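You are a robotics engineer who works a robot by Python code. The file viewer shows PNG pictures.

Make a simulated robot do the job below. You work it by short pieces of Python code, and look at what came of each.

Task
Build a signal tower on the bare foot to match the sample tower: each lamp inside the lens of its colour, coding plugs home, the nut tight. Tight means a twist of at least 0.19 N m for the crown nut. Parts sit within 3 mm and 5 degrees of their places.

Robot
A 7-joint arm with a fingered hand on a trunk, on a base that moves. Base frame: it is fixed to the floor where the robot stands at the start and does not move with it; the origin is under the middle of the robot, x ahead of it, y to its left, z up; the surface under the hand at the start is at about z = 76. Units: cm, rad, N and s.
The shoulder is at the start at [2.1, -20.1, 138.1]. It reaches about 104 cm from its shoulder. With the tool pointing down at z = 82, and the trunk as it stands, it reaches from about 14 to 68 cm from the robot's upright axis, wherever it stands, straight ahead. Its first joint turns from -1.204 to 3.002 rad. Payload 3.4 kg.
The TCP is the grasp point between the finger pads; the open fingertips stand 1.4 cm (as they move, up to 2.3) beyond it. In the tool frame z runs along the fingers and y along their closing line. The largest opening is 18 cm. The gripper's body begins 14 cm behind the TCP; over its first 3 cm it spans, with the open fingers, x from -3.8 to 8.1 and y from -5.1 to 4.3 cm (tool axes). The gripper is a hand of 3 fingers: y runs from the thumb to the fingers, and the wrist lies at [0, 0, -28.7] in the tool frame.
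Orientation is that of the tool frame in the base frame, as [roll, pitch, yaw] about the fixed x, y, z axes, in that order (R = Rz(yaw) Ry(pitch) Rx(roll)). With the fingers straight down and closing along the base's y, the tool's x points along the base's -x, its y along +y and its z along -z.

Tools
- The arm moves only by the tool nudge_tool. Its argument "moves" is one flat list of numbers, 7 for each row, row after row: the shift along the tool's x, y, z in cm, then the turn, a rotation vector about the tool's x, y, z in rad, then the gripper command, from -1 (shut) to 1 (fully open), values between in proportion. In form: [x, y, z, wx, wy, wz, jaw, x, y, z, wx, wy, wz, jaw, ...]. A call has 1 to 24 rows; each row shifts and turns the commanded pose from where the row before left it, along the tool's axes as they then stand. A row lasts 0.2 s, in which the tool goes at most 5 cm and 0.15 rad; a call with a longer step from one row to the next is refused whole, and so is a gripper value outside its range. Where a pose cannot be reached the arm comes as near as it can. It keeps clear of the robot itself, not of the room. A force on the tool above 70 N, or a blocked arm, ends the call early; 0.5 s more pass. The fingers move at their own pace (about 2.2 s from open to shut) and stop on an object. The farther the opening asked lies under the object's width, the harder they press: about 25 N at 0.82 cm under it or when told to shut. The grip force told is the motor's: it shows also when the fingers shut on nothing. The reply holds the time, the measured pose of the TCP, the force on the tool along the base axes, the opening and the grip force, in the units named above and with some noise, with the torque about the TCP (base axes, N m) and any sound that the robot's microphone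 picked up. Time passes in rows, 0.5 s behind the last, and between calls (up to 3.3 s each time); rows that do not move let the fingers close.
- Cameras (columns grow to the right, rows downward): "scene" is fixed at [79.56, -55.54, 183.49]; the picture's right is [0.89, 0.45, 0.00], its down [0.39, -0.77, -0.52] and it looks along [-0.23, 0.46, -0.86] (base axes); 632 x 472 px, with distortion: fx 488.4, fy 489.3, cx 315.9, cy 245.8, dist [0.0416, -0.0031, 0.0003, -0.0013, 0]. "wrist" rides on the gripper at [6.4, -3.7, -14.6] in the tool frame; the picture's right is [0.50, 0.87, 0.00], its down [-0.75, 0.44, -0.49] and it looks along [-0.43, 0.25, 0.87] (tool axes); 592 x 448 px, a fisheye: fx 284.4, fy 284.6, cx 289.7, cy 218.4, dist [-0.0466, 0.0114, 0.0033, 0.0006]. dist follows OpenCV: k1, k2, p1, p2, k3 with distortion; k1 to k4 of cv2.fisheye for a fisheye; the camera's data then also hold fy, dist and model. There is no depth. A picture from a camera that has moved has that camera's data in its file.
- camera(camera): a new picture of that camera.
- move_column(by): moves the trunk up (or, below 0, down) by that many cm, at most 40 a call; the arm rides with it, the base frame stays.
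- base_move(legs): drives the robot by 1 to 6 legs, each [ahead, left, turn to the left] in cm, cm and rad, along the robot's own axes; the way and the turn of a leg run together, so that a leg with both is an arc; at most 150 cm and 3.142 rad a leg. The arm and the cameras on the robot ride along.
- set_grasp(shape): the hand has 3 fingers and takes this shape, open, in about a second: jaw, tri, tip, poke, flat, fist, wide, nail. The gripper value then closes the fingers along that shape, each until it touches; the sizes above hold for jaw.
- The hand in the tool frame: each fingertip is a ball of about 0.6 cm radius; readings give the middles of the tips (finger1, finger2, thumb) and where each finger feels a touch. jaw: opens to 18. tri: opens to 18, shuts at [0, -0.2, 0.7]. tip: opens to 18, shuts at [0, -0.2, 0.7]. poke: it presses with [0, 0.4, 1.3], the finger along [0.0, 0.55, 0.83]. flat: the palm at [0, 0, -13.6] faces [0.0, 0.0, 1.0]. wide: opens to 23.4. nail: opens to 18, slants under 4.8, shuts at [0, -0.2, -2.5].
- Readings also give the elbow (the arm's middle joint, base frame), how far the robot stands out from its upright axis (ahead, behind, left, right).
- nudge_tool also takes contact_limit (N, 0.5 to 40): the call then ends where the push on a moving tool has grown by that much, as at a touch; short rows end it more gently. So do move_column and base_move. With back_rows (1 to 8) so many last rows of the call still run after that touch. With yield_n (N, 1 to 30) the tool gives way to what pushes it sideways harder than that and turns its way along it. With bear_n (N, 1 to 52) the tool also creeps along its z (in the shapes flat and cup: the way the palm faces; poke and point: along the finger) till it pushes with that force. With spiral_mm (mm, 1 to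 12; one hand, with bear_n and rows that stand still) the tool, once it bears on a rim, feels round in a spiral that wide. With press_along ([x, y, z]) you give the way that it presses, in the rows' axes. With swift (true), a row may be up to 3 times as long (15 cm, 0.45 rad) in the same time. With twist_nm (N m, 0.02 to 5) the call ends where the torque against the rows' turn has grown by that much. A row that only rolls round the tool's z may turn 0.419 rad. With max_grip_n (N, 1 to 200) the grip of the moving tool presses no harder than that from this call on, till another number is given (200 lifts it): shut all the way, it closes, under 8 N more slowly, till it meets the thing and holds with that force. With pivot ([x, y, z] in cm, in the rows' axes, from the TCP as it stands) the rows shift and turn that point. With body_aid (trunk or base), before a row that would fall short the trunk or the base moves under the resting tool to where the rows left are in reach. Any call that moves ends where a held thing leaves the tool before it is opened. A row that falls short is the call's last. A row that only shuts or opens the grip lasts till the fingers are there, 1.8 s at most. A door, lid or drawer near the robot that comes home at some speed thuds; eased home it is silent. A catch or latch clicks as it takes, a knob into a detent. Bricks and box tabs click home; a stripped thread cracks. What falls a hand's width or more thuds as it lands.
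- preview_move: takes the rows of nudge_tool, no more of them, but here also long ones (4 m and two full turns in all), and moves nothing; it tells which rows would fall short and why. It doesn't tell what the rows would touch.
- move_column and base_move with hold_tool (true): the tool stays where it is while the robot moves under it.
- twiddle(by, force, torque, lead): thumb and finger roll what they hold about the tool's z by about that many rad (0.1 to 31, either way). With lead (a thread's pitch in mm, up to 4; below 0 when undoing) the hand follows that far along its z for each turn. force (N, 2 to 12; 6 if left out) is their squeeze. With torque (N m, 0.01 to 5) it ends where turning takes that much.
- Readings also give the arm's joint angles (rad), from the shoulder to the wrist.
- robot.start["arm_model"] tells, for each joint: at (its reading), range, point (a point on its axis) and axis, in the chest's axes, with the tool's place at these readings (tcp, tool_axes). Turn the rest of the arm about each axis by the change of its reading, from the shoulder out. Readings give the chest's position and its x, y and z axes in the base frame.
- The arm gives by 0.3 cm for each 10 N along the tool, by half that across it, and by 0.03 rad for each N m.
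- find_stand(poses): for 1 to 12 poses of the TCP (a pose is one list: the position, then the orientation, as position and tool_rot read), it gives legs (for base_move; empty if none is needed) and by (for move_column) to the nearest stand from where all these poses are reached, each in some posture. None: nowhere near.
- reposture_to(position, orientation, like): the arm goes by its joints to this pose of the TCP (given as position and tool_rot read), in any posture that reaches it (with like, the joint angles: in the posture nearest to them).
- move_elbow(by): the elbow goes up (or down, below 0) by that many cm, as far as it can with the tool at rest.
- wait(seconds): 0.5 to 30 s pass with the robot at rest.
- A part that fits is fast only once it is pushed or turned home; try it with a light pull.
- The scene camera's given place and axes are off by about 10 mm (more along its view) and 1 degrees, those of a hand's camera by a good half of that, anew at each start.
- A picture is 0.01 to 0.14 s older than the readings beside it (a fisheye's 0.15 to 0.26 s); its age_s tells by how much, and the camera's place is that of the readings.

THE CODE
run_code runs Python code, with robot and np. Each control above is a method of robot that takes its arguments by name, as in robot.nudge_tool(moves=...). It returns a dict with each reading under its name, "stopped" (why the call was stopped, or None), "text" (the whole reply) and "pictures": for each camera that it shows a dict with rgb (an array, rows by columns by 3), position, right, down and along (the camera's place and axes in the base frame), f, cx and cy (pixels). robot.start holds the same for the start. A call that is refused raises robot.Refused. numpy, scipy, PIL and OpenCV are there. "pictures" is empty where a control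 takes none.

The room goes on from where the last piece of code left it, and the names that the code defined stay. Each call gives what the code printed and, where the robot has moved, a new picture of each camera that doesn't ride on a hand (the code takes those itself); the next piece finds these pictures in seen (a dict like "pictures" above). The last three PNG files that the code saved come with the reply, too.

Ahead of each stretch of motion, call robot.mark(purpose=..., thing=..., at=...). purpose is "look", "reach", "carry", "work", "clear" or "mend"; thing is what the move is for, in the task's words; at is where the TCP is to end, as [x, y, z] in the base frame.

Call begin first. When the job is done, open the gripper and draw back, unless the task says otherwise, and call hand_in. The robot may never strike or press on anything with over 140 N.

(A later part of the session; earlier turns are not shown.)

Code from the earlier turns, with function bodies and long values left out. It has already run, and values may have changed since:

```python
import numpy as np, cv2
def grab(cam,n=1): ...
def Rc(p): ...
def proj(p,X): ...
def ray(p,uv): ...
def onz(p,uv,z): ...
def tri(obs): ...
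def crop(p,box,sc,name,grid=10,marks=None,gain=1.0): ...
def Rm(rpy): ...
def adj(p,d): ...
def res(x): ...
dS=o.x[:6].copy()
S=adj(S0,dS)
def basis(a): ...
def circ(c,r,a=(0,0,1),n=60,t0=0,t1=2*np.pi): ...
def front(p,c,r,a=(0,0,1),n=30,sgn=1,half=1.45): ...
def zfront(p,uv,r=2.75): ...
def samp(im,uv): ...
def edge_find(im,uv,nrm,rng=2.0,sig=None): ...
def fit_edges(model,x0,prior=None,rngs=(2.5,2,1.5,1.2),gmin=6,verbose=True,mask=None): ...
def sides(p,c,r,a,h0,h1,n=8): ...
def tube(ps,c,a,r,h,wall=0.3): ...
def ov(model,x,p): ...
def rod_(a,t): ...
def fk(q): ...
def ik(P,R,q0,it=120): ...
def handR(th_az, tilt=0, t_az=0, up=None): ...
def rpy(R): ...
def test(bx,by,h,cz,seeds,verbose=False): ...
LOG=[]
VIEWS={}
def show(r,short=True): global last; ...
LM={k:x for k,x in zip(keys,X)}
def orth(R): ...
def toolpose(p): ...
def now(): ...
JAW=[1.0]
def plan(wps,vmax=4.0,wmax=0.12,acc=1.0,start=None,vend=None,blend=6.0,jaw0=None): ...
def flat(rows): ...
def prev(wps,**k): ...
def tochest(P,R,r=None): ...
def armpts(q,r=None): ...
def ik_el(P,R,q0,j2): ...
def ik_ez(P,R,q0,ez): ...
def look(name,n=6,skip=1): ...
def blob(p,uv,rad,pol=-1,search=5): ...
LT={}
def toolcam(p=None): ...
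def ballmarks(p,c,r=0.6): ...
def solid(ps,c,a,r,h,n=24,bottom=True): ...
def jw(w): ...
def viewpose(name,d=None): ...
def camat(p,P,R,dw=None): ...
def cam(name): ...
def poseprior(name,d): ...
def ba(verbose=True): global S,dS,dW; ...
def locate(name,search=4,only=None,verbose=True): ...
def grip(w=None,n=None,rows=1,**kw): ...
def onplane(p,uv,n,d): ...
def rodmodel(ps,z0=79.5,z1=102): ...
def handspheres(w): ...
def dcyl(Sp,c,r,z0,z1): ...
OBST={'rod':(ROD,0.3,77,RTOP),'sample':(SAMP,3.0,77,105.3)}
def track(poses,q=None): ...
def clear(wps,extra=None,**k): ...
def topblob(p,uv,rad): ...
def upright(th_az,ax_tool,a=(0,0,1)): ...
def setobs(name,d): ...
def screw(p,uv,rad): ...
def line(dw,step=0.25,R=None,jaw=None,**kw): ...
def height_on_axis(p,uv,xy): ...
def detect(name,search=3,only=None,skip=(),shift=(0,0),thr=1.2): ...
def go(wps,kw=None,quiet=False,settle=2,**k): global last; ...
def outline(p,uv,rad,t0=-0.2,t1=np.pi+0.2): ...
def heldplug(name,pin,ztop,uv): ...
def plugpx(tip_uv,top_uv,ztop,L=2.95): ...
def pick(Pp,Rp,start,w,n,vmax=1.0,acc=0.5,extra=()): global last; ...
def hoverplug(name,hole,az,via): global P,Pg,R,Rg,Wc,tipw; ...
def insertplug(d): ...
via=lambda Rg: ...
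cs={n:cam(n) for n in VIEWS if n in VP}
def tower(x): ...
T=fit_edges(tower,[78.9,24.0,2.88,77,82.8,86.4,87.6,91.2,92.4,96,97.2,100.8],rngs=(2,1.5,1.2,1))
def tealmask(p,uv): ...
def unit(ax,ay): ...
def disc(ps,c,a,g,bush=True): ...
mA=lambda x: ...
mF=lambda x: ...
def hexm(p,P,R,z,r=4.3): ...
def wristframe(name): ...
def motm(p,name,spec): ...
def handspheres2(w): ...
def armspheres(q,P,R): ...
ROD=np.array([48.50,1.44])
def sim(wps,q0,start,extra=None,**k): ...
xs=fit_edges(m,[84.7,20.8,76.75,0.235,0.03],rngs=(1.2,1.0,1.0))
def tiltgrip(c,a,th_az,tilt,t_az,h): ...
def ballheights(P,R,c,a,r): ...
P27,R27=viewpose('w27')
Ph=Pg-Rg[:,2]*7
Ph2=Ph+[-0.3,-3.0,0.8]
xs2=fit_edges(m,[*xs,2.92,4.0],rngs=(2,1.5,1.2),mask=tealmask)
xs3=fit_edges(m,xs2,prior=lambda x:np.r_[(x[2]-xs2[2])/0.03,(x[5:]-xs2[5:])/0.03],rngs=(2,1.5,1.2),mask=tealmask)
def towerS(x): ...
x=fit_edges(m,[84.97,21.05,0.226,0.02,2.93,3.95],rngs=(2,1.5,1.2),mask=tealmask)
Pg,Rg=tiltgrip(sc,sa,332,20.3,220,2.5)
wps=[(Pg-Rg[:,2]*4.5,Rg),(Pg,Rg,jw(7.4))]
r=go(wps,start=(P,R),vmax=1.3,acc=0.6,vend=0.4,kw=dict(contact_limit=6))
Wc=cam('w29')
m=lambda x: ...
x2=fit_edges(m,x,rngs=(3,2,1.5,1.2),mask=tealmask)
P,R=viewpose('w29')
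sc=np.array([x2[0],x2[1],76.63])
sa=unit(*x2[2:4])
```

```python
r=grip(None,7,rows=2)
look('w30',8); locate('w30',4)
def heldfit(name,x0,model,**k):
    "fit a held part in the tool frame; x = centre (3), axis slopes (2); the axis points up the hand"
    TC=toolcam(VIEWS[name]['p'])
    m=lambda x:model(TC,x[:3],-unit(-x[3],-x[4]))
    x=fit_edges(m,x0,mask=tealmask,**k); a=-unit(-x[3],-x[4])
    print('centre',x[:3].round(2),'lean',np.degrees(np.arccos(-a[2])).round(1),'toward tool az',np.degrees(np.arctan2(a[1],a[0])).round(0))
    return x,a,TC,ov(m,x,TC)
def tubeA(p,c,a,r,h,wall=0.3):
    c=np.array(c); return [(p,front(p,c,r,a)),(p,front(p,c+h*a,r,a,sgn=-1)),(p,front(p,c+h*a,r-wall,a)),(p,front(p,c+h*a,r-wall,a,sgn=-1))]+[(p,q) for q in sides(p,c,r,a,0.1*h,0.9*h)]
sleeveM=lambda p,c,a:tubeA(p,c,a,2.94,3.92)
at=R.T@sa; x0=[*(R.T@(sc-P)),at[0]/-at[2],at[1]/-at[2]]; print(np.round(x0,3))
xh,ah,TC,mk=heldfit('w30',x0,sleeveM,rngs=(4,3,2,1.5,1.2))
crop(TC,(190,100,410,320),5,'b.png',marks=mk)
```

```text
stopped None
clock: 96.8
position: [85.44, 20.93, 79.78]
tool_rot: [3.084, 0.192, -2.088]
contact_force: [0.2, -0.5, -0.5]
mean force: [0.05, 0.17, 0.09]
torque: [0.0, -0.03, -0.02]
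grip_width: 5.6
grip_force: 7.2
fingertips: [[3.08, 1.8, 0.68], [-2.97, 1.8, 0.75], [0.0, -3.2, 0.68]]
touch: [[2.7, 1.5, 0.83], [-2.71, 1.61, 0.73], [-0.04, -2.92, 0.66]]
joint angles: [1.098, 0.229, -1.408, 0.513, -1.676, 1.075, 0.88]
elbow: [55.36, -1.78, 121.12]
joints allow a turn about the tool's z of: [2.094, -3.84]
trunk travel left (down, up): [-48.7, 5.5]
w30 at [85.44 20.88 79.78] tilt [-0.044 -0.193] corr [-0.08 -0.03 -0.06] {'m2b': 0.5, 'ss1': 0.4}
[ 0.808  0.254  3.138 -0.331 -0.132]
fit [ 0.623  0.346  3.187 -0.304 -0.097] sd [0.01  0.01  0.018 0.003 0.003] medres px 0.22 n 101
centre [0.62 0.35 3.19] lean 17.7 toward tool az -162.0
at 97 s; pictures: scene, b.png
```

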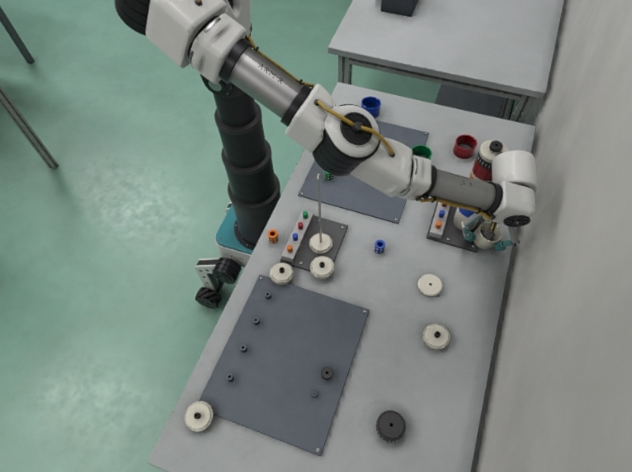

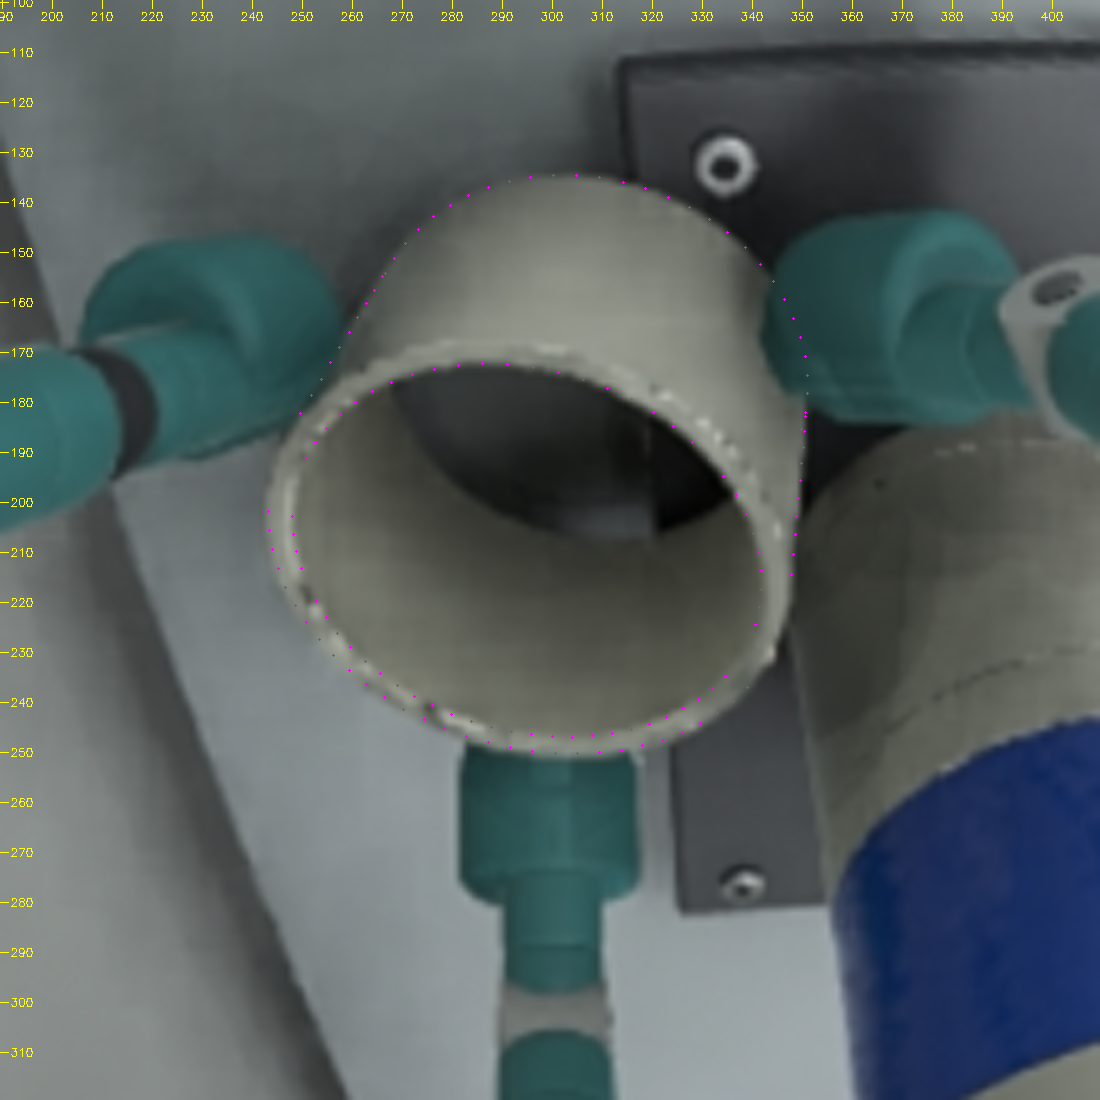

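```python
P,R=viewpose('w30'); HC=xh[:3].copy(); HA=ah.copy()
Rt=upright(108,HA); print('lean dir',-Rt[:,2])
def at_(c,R_): return np.array(c,float)-R_@HC
Ptop=at_([ROD[0]+0.9,ROD[1],106.3],Rt)
wps=[(P-R[:,2]*5,R),([84,7,89],R),([61,0,110.5],upright(75,HA)),(Ptop+[0,0,1],Rt),(Ptop,Rt)]
q,st=sim(wps,last['joint angles'],(P,R),vmax=4,acc=1.0,vend=0.8,wmax=0.145)
sim([(at_([ROD[0]+0.9,ROD[1],80],Rt),),(at_([ROD[0],ROD[1],78.6],Rt),),(at_([ROD[0],ROD[1],77.5],Rt),)],q,st,vmax=3,jaw0=jw(5.8))
prev(wps,vmax=4,acc=1.0,vend=0.8,wmax=0.145)
```

```text
lean dir [0.30417588 0.00162493 0.9526145 ]
26 rows {'hand-rod': (3.5, 25), 'hand-sample': (1.4, 0), 'hand-snut': (3.0, 0), 'hand-wall': (1.8, 0), 'hand-table': (3.0, 0), 'arm-sample': (4.3, 0), 'arm-snut': (5.0, 0), 'arm-wall': (2.9, 1)} q [ 1.29  1.12 -1.31  2.07 -1.4   1.77 -0.78] margin [1.7 0.7 1.2 0.4 1.2 0.2 2. ] elbow [ 44. -31. 133.] err 0.0
12 rows {'hand-rod': (0.5, 11), 'hand-table': (2.2, 11), 'arm-rod': (4.7, 11)} q [ 0.89  0.98 -1.54  1.75 -1.8   1.31 -0.96] margin [1.7 1.4 1.  0.4 1.1 0.3 2. ] elbow [ 44. -28. 123.] err 0.0
12 rows: every row is in reach
fingertips at the last pose, as now bent (base frame): [[52.5, 0.8, 107.8], [47.1, -1.1, 109.5], [48.3, 4.7, 109.1]]
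at 97 s; pictures: scene
```

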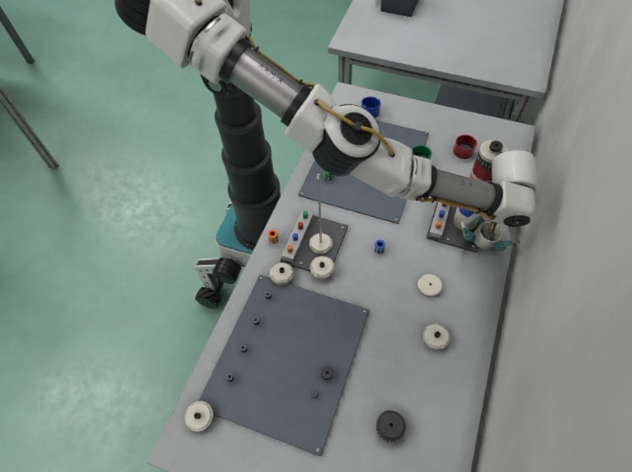

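```python
wps=[(P-R[:,2]*5,R),([83.5,6,90],R),([61,0,110.5],upright(68,HA)),(Ptop,Rt)]
k=dict(vmax=4.6,acc=1.3,vend=1.0,wmax=0.148)
sim(wps,last['joint angles'],(P,R),**k)
robot.mark(purpose='carry',thing='white sleeve',at=[float(v) for v in at_([ROD[0],ROD[1],77.55],Rt)])
rows,_=plan(wps,start=(P,R),**k)
r=go(wps,start=(P,R),quiet=True,settle=min(2,max(0,24-len(rows))),**k)
look('w31',8); locate('w31',4)
xh,ah,TC,mk=heldfit('w31',xh,sleeveM,rngs=(4,3,2,1.5,1.2))
Wc=cam('w31')
crop(Wc,(0,0,592,448),2,'a.png',grid=50,marks=mk+[proj(Wc,[[*ROD,z] for z in (77.8,90,100,104.45)])])
```

```text
24 rows {'hand-rod': (3.5, 23), 'hand-sample': (1.5, 0), 'hand-snut': (3.0, 0), 'hand-wall': (1.8, 0), 'hand-table': (3.3, 0), 'arm-sample': (4.5, 0), 'arm-snut': (5.2, 0), 'arm-wall': (2.8, 1)} q [ 1.29  1.12 -1.31  2.07 -1.4   1.77 -0.78] margin [1.7 0.7 1.2 0.4 1.2 0.2 2. ] elbow [ 44. -31. 133.] err 0.0
24 rows -> [49.48, 1.4, 109.58] F [0.4, 0.1, -1.3] w 5.59 elbow [44.74, -30.76, 133.39] [1.306, 1.108, -1.326, 2.079, -1.396, 1.772, -0.75]
w31 at [ 49.62   1.44 109.53] tilt [ 0.303 -0.001] corr [ 0.17 -0.1   0.02] {'p2': 0.0, 'p3': 0.2, 'nut': 0.6, 'm1b': 0.8, 'm2a': 1.0, 'fs1': 0.7, 'fs2': 0.7, 'fs3': 0.4}
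fit [ 0.533  0.23   3.185 -0.28  -0.09 ] sd [0.011 0.014 0.02  0.003 0.004] medres px 0.25 n 90
centre [0.53 0.23 3.19] lean 16.4 toward tool az -162.0
at 102 s; pictures: scene, a.png
```

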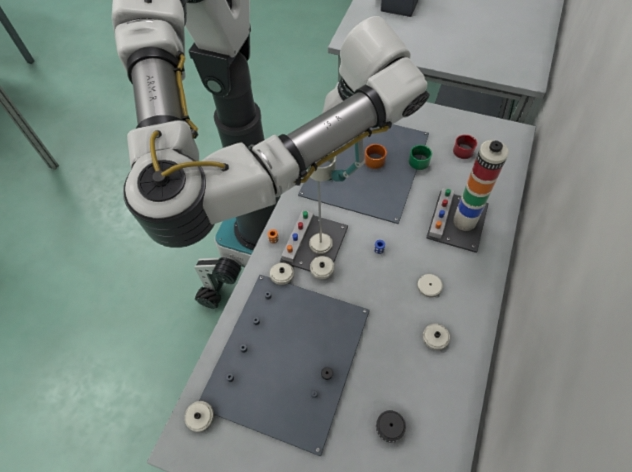

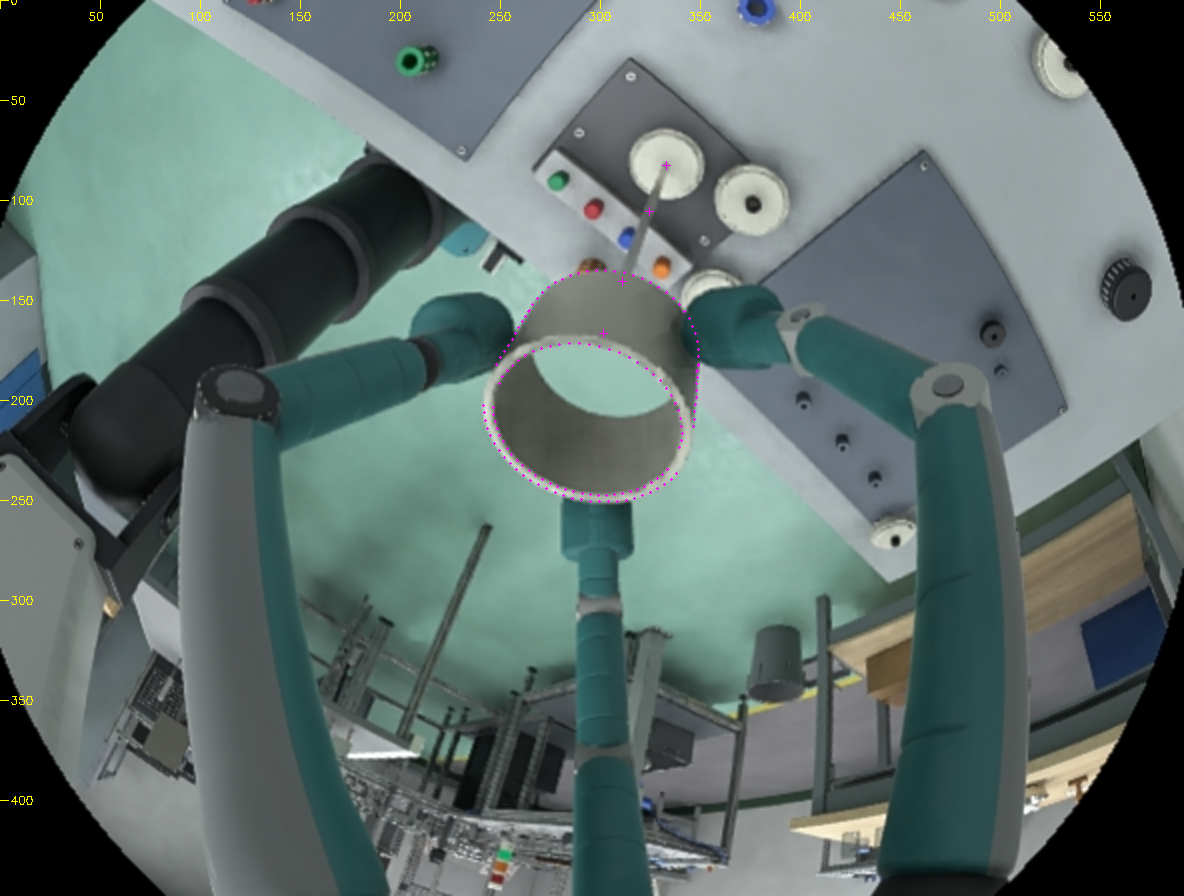

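```python
P,R=viewpose('w31'); HC=xh[:3].copy(); HA=ah.copy()
wps=[(at_([ROD[0]+1.0,ROD[1],100],Rt),Rt),(at_([ROD[0]+1.0,ROD[1],83],Rt),),(at_([ROD[0]+0.25,ROD[1],78.9],Rt),)]
k=dict(vmax=3.2,acc=1.0,vend=0.5)
sim(wps,last['joint angles'],(P,R),jaw0=jw(5.8),**k)
r=go(wps,start=(P,R),quiet=True,**k)
look('w32',8); locate('w32',4)
xh,ah,TC,mk=heldfit('w32',xh,sleeveM,rngs=(3,2,1.5,1.2))
Wc=cam('w32');P,R=viewpose('w32'); print('bottom centre',P+R@xh[:3],'axis',R@ah)
crop(Wc,(200,70,400,270),5,'a.png',marks=mk+[proj(Wc,circ([*ROD,77.5],2.93)),proj(Wc,circ([*ROD,77.8],2.45))])
Sx=adj(grab('scene',6),dS)
crop(Sx,(290,150,400,275),8,'b.png',marks=[proj(S,front(S,P+R@xh[:3],2.93,R@ah))],gain=1.1)
```

```text
12 rows {'hand-rod': (0.8, 11), 'hand-table': (3.5, 11), 'arm-rod': (5.5, 11)} q [ 0.93  0.99 -1.54  1.76 -1.78  1.33 -0.96] margin [1.7 1.4 1.  0.5 1.1 0.3 2. ] elbow [ 44. -28. 124.] err 0.0
14 rows -> [49.15, 1.52, 82.22] F [0.6, 0.1, -0.1] w 5.63 elbow [44.23, -27.88, 123.8] [0.934, 0.977, -1.552, 1.782, -1.787, 1.332, -0.929]
w32 at [49.12  1.67 82.3 ] tilt [0.303 0.004] corr [ 0.09 -0.04  0.15] {'p1': 0.5, 'nut': 0.2, 'laO': 0.2, 'm2a': 0.9, 'fs2': 0.3, 'fs3': 0.2}
fit [ 0.571  0.147  3.09  -0.288 -0.112] sd [0.014 0.01  0.019 0.003 0.004] medres px 0.23 n 89
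centre [0.57 0.15 3.09] lean 17.2 toward tool az -159.0
bottom centre [48.73944443  1.69611286 79.174294  ] axis [0.00898656 0.01951015 0.99976856]
at 105 s; pictures: scene, a.png, b.png
```

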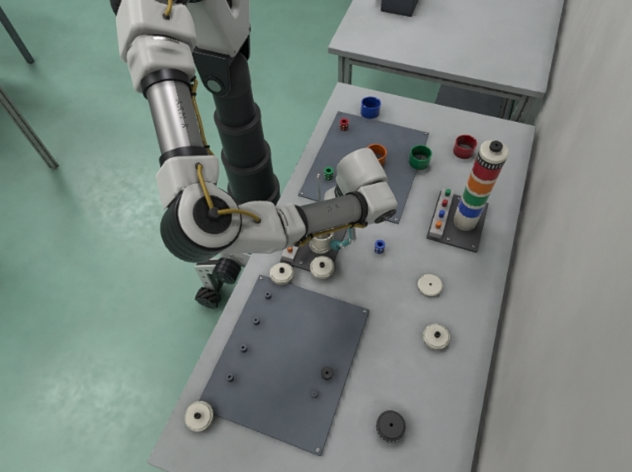

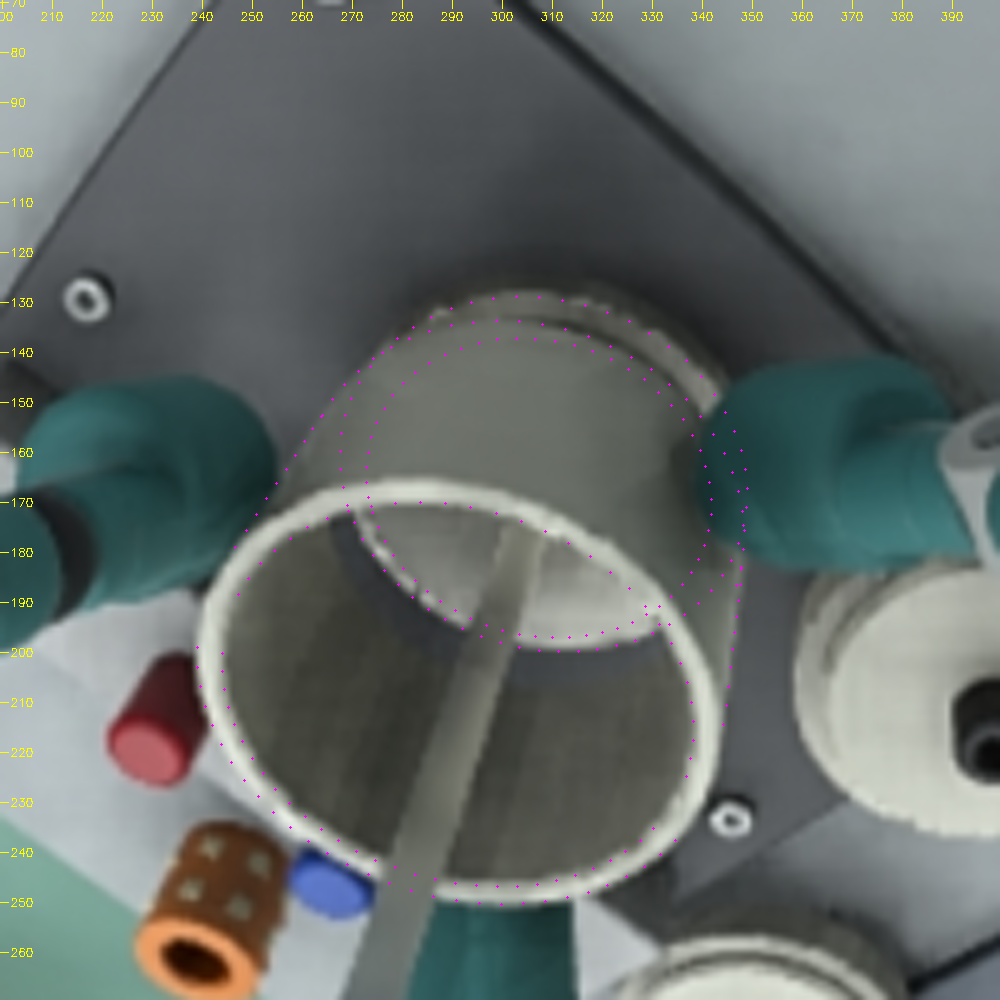

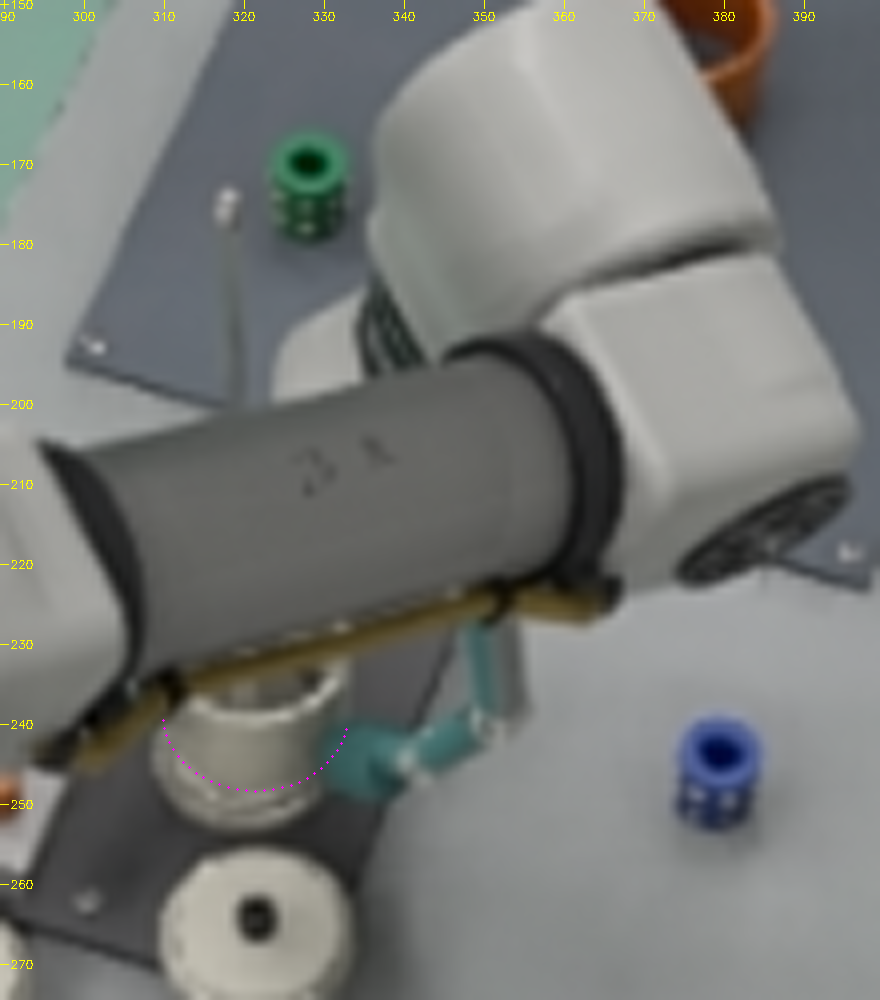

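```python
def vis_inner(p,c,a,r,h,X):
    "which points of X are seen through the top opening of a tube"
    top=np.array(c)+h*a; d=X-p['position']; t=((top-p['position'])@a)/(d@a); Y=p['position']+d*t[:,None]
    return np.linalg.norm(Y-top,axis=1)<r-0.12
def tubeB(p,c,a,r,h,wall=0.3,half=0.85):
    c=np.array(c); return [(p,front(p,c,r,a,half=1.2)),(p,circ(c+h*a,r,a,60)),(p,circ(c+h*a,r-wall,a,60)),(p,front(p,c,r-wall,a,sgn=-1,half=half))]
TC=toolcam(VIEWS['w32']['p'])
m=lambda x:tubeB(TC,x[:3],-unit(-x[3],-x[4]),x[5],x[6],x[7])
xx=fit_edges(m,[0.5,0.15,3.15,-0.28,-0.09,2.94,3.92,0.3],rngs=(2.5,2,1.5,1.2),mask=tealmask,gmin=3,prior=lambda x:(x[5]-2.94)/0.005)
ah=-unit(-xx[3],-xx[4]); print('bottom centre',P+R@xx[:3],'axis',R@ah)
mf=lambda x:[(Wc,front(Wc,[x[0],x[1],77.5],2.94,half=0.6)),(Wc,front(Wc,[x[0],x[1],77.5],2.94,half=0.5,sgn=-1))]+[(Wc,q) for q in sides(Wc,[x[0],x[1],0],0.28,(0,0,1),78.5,86,20)]
xf2=fit_edges(mf,ROD,rngs=(2,1.5,1.2),mask=tealmask)
crop(Wc,(225,115,365,260),7,'a.png',marks=ov(m,xx,TC)+ov(mf,xf2,Wc),gain=1.2)
```

```text
fit [ 0.56   0.17   3.177 -0.295 -0.114  2.94   3.979  0.252] sd [0.017 0.018 0.072 0.004 0.003 0.005 0.042 0.006] medres px 0.14 n 105
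bottom centre [48.70966099  1.6697458  79.09219801] axis [0.00174436 0.0193     0.9998115 ]
fit [48.568  1.458] sd [0.006 0.005] medres px 0.2 n 87
at 105 s; pictures: a.png
```

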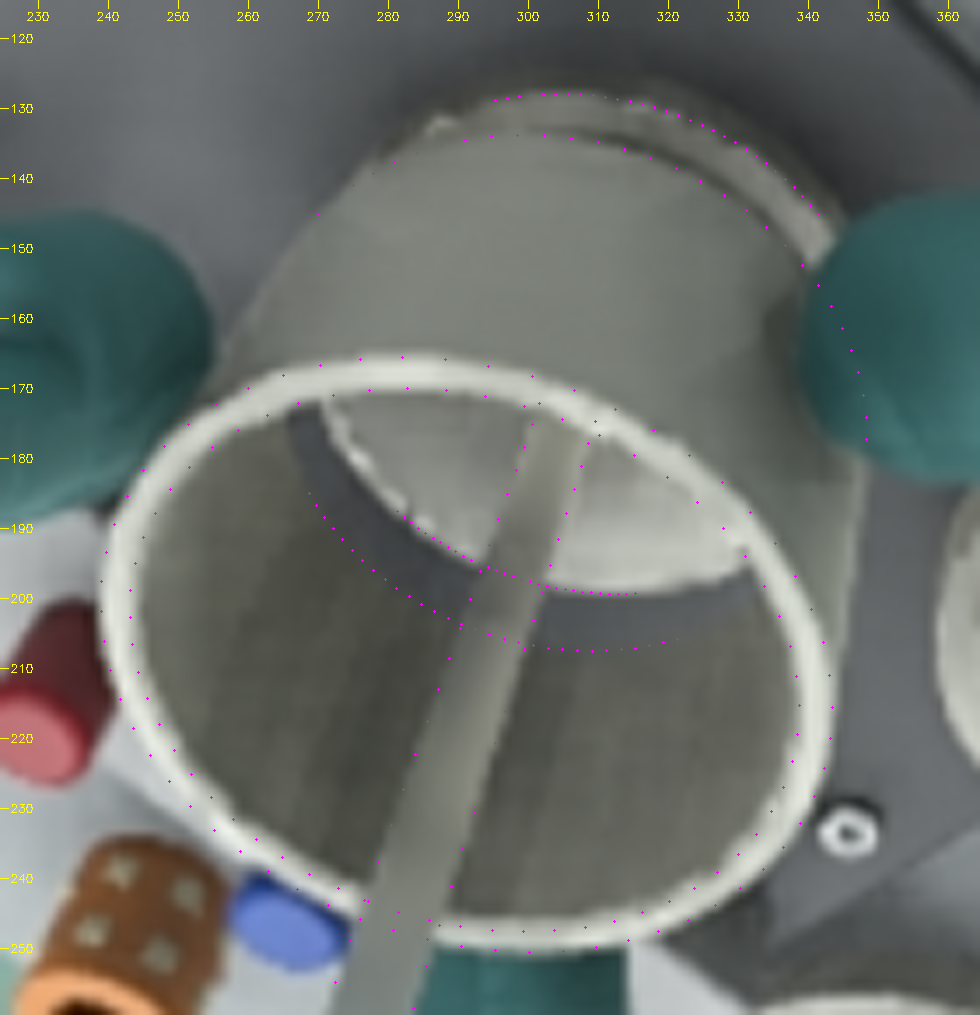

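```python
def setdown(d,depth,limit=3,step=0.2,R_=None,**kw):
    R_=R if R_ is None else R_; j=JAW[0]
    rows=[[*(R_.T@np.array([d[0]*f,d[1]*f,-dz])),0,0,0,j] for f,dz in((0.5,step*0.5),(0.5,step))]
    n=int(np.ceil((depth-1.5*step)/step)); rows+=[[*(R_.T@np.array([0,0,-step])),0,0,0,j]]*n
    r=robot.nudge_tool(moves=flat(rows),contact_limit=limit,**kw); show(r); return r
r=setdown(xf2-(P+R@xx[:3])[:2],2.0)
look('w33',8); locate('w33',4)
TC=toolcam(VIEWS['w33']['p']);Wc=cam('w33');P,R=viewpose('w33')
m=lambda x:tubeB(TC,x[:3],-unit(-x[3],-x[4]),2.94,4.0,0.25)[1:3]
xx=fit_edges(m,xx[:5],rngs=(2.5,2,1.5,1.2),mask=tealmask,gmin=3)
ah=-unit(-xx[3],-xx[4]); print('top centre',P+R@(xx[:3]+4*ah),'axis',R@ah)
crop(Wc,(225,115,365,260),7,'a.png',marks=ov(m,xx,TC)+[proj(Wc,front(Wc,[*xf2,77.5],2.94))],gain=1.2)
```

```text
clock: 107.5
position: [49.05, 1.4, 80.73]
tool_rot: [-3.044, 0.292, 0.333]
contact_force: [-0.7, -0.1, -0.2]
torque: [0.01, 0.0, 0.01]
grip_width: 5.63
grip_force: 7.3
fingertips: [[2.93, 1.57, 0.57], [-3.02, 1.58, 0.74], [0.09, -3.33, 0.74]]
touch: [[2.64, 1.4, 0.83], [-2.85, 1.26, 0.64], [0.02, -3.06, 0.69]]
joint angles: [0.913, 0.969, -1.555, 1.754, -1.799, 1.307, -0.944]
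elbow: [44.08, -27.7, 123.05]
joints allow a turn about the tool's z of: [4.014, -1.92]
trunk travel left (down, up): [-48.6, 5.6]
stopped in row 10: the force on the tool changed by as much as was asked; the commanded pose now lies on the row's line, as far along as the tool got
w33 at [48.99  1.41 80.63] tilt [0.303 0.002] corr [ 0.   -0.03  0.06] {'laO': 0.2, 'm2a': 0.9, 'fs1': 0.3, 'fs2': 0.5, 'fs3': 0.1}
fit [ 0.524  0.136  3.157 -0.304 -0.108] sd [0.025 0.018 0.029 0.004 0.004] medres px 0.19 n 91
top centre [48.53569022  1.47284624 81.46107778] axis [-0.00433234  0.00871705  0.99995191]
at 108 s; pictures: scene, a.png
```

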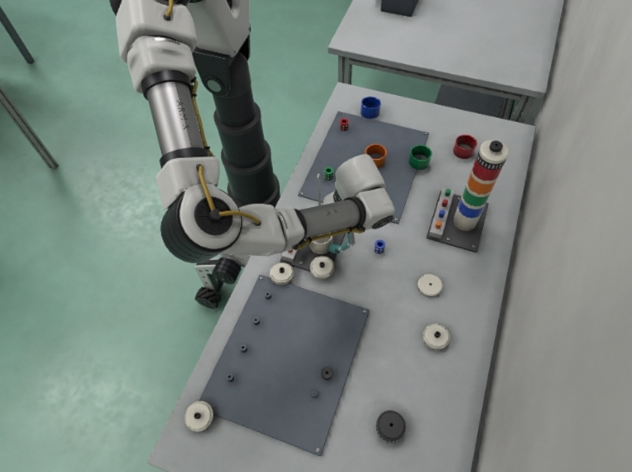

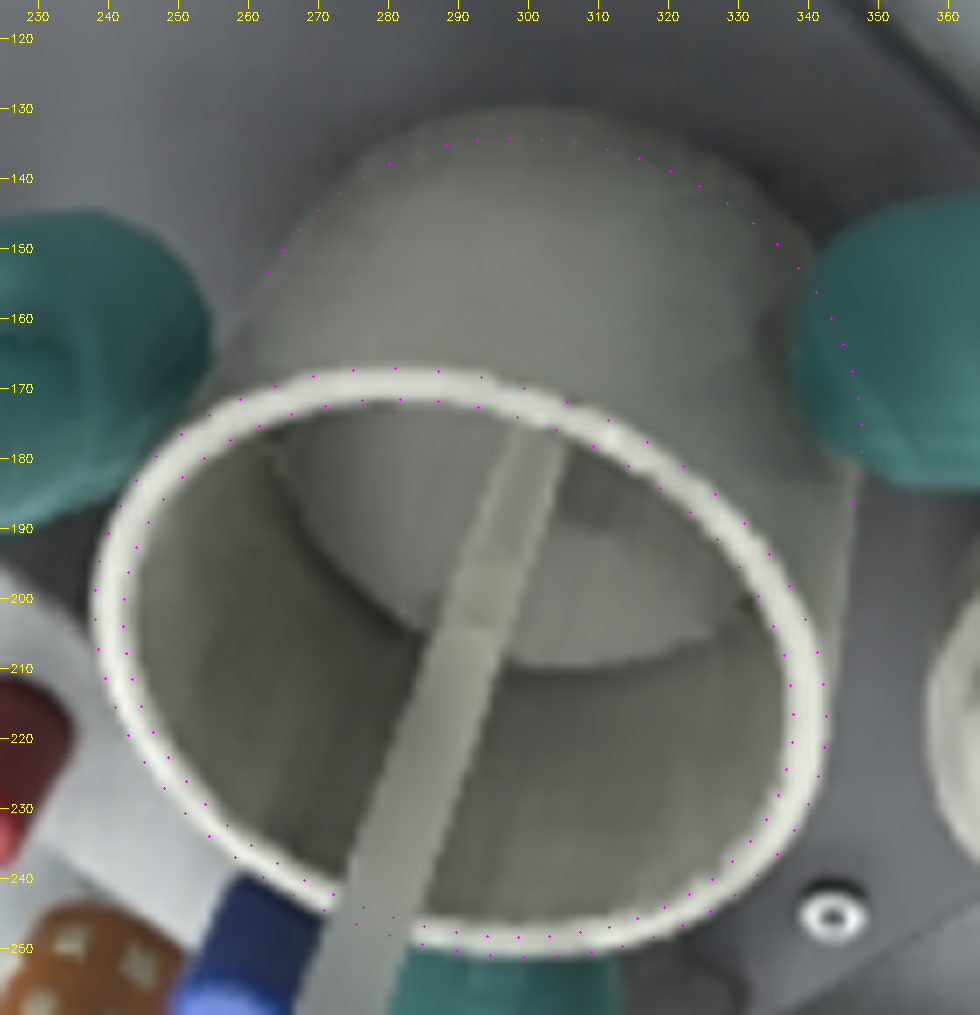

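```python
OBST['stack']=(ROD,2.95,77,81.5)
cB=np.array([52.053,-4.846]); zB=78.06+0.42
Rd=handR(59); GCd=np.array([0.0,0.12,0]); Ph=np.array([*cB,zB+1.5+2.3])-Rd@GCd
wps=[(P+[0.2,0,4.2],R,jw(7.4)),([55.0,0.5,85.5],handR(95,8,350),jw(6)),([54.2,-4.2,84.8],handR(66),jw(3.6)),(Ph,Rd,jw(3.0))]
k=dict(vmax=2.2,acc=0.7,vend=0.5,wmax=0.12,blend=3)
JAW[0]=jw(7.4)
sim(wps,last['joint angles'],(P,R),**k); prev(wps,**k)
```

```text
14 rows {'hand-rod': (0.6, 0), 'hand-stack': (0.5, 0), 'hand-table': (2.5, 0), 'arm-rod': (4.5, 13)} q [ 0.85  1.21 -1.49  1.96 -2.06  1.14 -0.03] margin [2.  1.4 1.  0.6 0.8 0.6 2. ] elbow [ 38. -33. 127.] err 0.0
14 rows: every row is in reach
fingertips at the last pose, as now bent (base frame): [[53.8, -7.7, 81.8], [48.6, -4.6, 81.7], [53.9, -1.9, 81.7]]
at 108 s; pictures: scene
```

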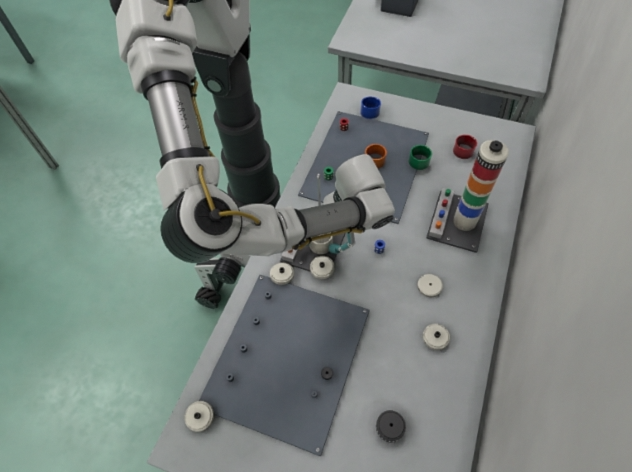

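```python
def release(w,lift=0.0):
    global last
    r=robot.nudge_tool(moves=flat([[0,0,-lift,0,0,0,jw(w)]])); JAW[0]=jw(w); last=r; LOG.append(r)
    print('released',r['grip_width'],r['contact_force'],r['position'],r.get('heard'),r['stopped']); return r
robot.mark(purpose='clear',thing='white sleeve',at=[float(v) for v in P+[0.2,0,4.2]])
release(7.4)
robot.mark(purpose='reach',thing='first lamp disc',at=[float(Ph[0]),float(Ph[1]),80.0])
r=go(wps,start=(P,R),quiet=True,**k)
look('w34',8); locate('w34',4)
Wc=cam('w34');P,R=viewpose('w34')
DG=[2.94,1.1,2.5,0.4,0.61,1.3]
def discfit(Wc,x0,fixz=0.03,tiltsd=0.02,**k):
    m=lambda x:disc([Wc],x[:3],unit(*x[3:5]),DG)
    x0=np.array(x0,float)
    x=fit_edges(m,x0,prior=lambda x:np.r_[(x[2]-x0[2])/fixz,(x[3:5]-x0[3:5])/tiltsd],mask=tealmask,**k); return x,ov(m,x,Wc)
x,mk=discfit(Wc,[*cB,78.06,0,0],rngs=(3,2,1.5,1.2))
print('socket in tool',R.T@(x[:3]+unit(*x[3:5])*1.0-P))
crop(Wc,(0,0,592,448),2,'a.png',grid=50,marks=[proj(Wc,circ([*ROD,81.5],2.94))])
crop(Wc,(235,105,365,235),7,'b.png',marks=mk)
```

```text
released 7.34 [-0.3, -0.8, -0.4] [49.02, 1.36, 80.71] None None
16 rows -> [52.13, -4.81, 82.26] F [-0.5, 0.3, 0.4] w 3.02 elbow [38.07, -33.41, 126.92] [0.834, 1.199, -1.459, 1.979, -2.075, 1.166, -0.021]
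w34 at [52.16 -4.83 82.4 ] tilt [0.001 0.   ] corr [ 0.12 -0.05  0.1 ] {'p1': 0.1, 'p3': 0.3, 'laO': 0.4, 'fs3': 0.1}
fit [52.043 -4.9   78.058 -0.006 -0.008] sd [0.01  0.007 0.023 0.005 0.006] medres px 0.22 n 92
socket in tool [-0.06526503  0.12111942  3.33698735]
at 112 s; pictures: scene, a.png, b.png
```

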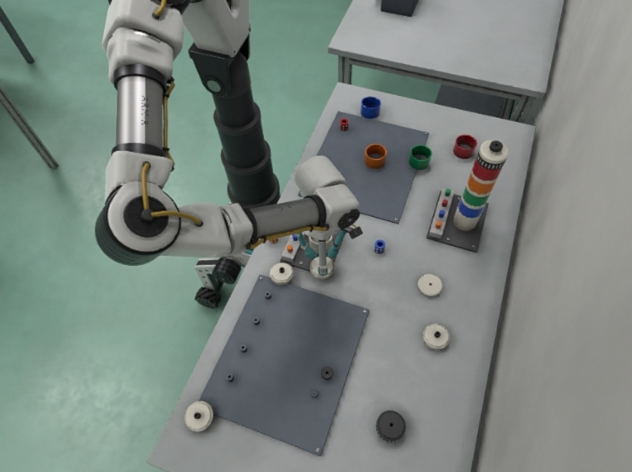

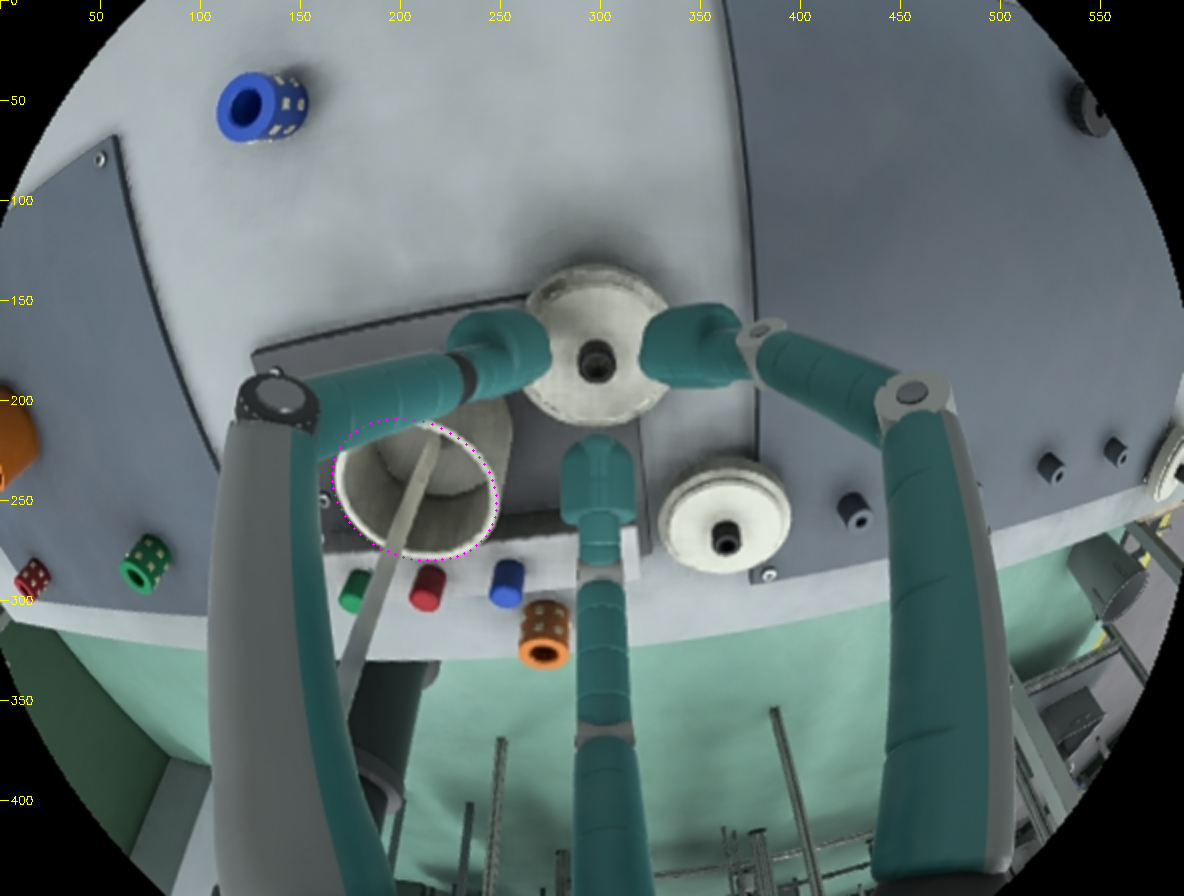

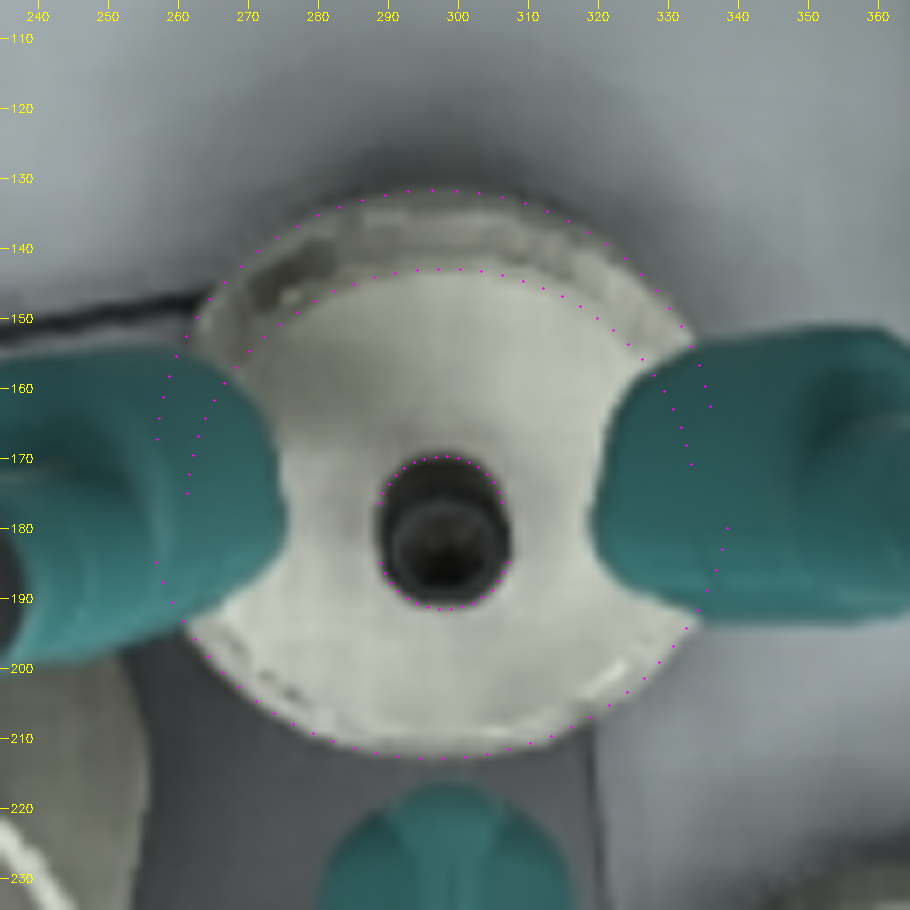

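```python
def touchdown(dxy_tool,dz_fast,dz_slow,w,limit=2.0):
    "down along the tool: a quick part, then a slow one until touch"
    n=max(2,int(np.ceil(dz_fast/0.5))); j0=JAW[0]
    rows=[[dxy_tool[0]/n,dxy_tool[1]/n,dz_fast/n,0,0,0,j0+(jw(w)-j0)*(i+1)/n] for i in range(n)]+[[0,0,0.12,0,0,0,jw(w)]]*int(np.ceil(dz_slow/0.12))
    r=robot.nudge_tool(moves=flat(rows),contact_limit=limit); JAW[0]=jw(w); show(r); return r
st_=R.T@(x[:3]+unit(*x[3:5])*0.4-P)
r=touchdown(st_[:2]-GCd[:2],st_[2]-1.5-0.45,1.0,2.3)
```

```text
clock: 114.3
position: [52.06, -4.71, 80.07]
tool_rot: [-3.141, 0.0, -0.535]
contact_force: [0.0, -0.5, 0.7]
torque: [0.04, -0.03, 0.0]
grip_width: 2.4
grip_force: 0.1
fingertips: [[1.48, 0.89, 0.73], [-1.5, 0.93, 0.71], [-0.01, -1.75, 0.72]]
touch: [-, -, [0.05, -2.0, 1.35]]
joint angles: [0.803, 1.169, -1.47, 1.934, -2.103, 1.129, -0.023]
elbow: [38.31, -32.77, 125.83]
joints allow a turn about the tool's z of: [3.142, -3.142]
trunk travel left (down, up): [-48.6, 5.6]
stopped in row 9: the force on the tool changed by as much as was asked; the commanded pose now lies on the row's line, as far along as the tool got
at 114 s; pictures: scene
```

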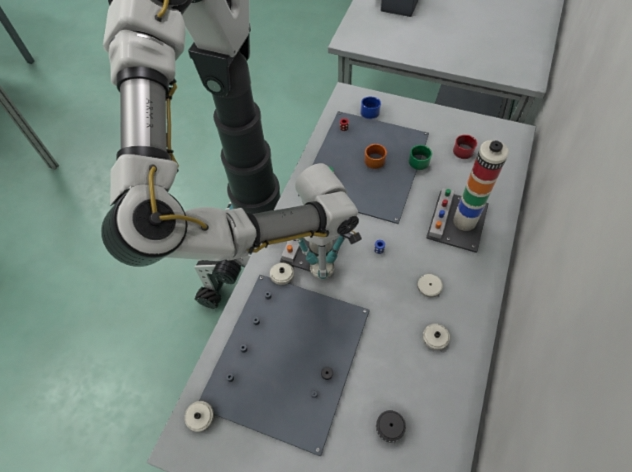

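```python
r=grip(None,10,rows=2)
look('w35',8); locate('w35',4)
def discA(p,c,a): 
    R_,t,rs,hs,rb,hb=DG; c=np.array(c)
    return [(p,front(p,c,R_,a,60,sgn=-1)),(p,front(p,c-t*a,R_,a,48)),(p,front(p,c+hs*a,rs,a,48)),(p,front(p,c+hb*a,rb,a,16,sgn=-1)),(p,front(p,c+hs*a,rb,a,16,half=0.8))]
P,R=viewpose('w35'); c0=R.T@(x[:3]-P); print(c0)
xh,ah,TC,mk=heldfit('w35',[0,0.12,c0[2],0,0],discA,rngs=(3,2,1.5,1.2),prior=lambda x:(x[2]-c0[2])/0.05)
crop(TC,(235,115,365,245),7,'b.png',marks=mk)
```

```text
stopped None
clock: 115.4
position: [52.05, -4.76, 80.05]
tool_rot: [-3.141, 0.0, -0.535]
contact_force: [0.8, 0.7, -0.6]
mean force: [-0.01, 0.26, 0.65]
torque: [0.03, 0.03, 0.02]
grip_width: 1.24
grip_force: 8.6
fingertips: [[1.05, 0.51, 0.63], [-0.87, 0.5, 0.67], [0.01, -1.15, 0.61]]
touch: [[0.58, 0.27, 0.78], [-0.48, 0.37, 0.65], [0.03, -0.66, 0.66]]
joint angles: [0.803, 1.169, -1.47, 1.932, -2.103, 1.129, -0.023]
elbow: [38.31, -32.77, 125.83]
joints allow a turn about the tool's z of: [3.142, -3.142]
trunk travel left (down, up): [-48.6, 5.6]
w35 at [52.01 -4.73 80.06] tilt [ 0.002 -0.   ] corr [ 0.13 -0.1  -0.02] {'p2': 0.1, 'p3': 0.2, 'laO': 0.1, 'laB': 0.8, 'fs2': 0.5}
[0.11577557 0.12337922 1.99867097]
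fit [-0.009  0.009  1.881 -0.019  0.017] sd [0.01  0.008 0.026 0.005 0.005] medres px 0.17 n 75
centre [-0.01  0.01  1.88] lean 1.4 toward tool az 139.0
at 115 s; pictures: scene, b.png
```

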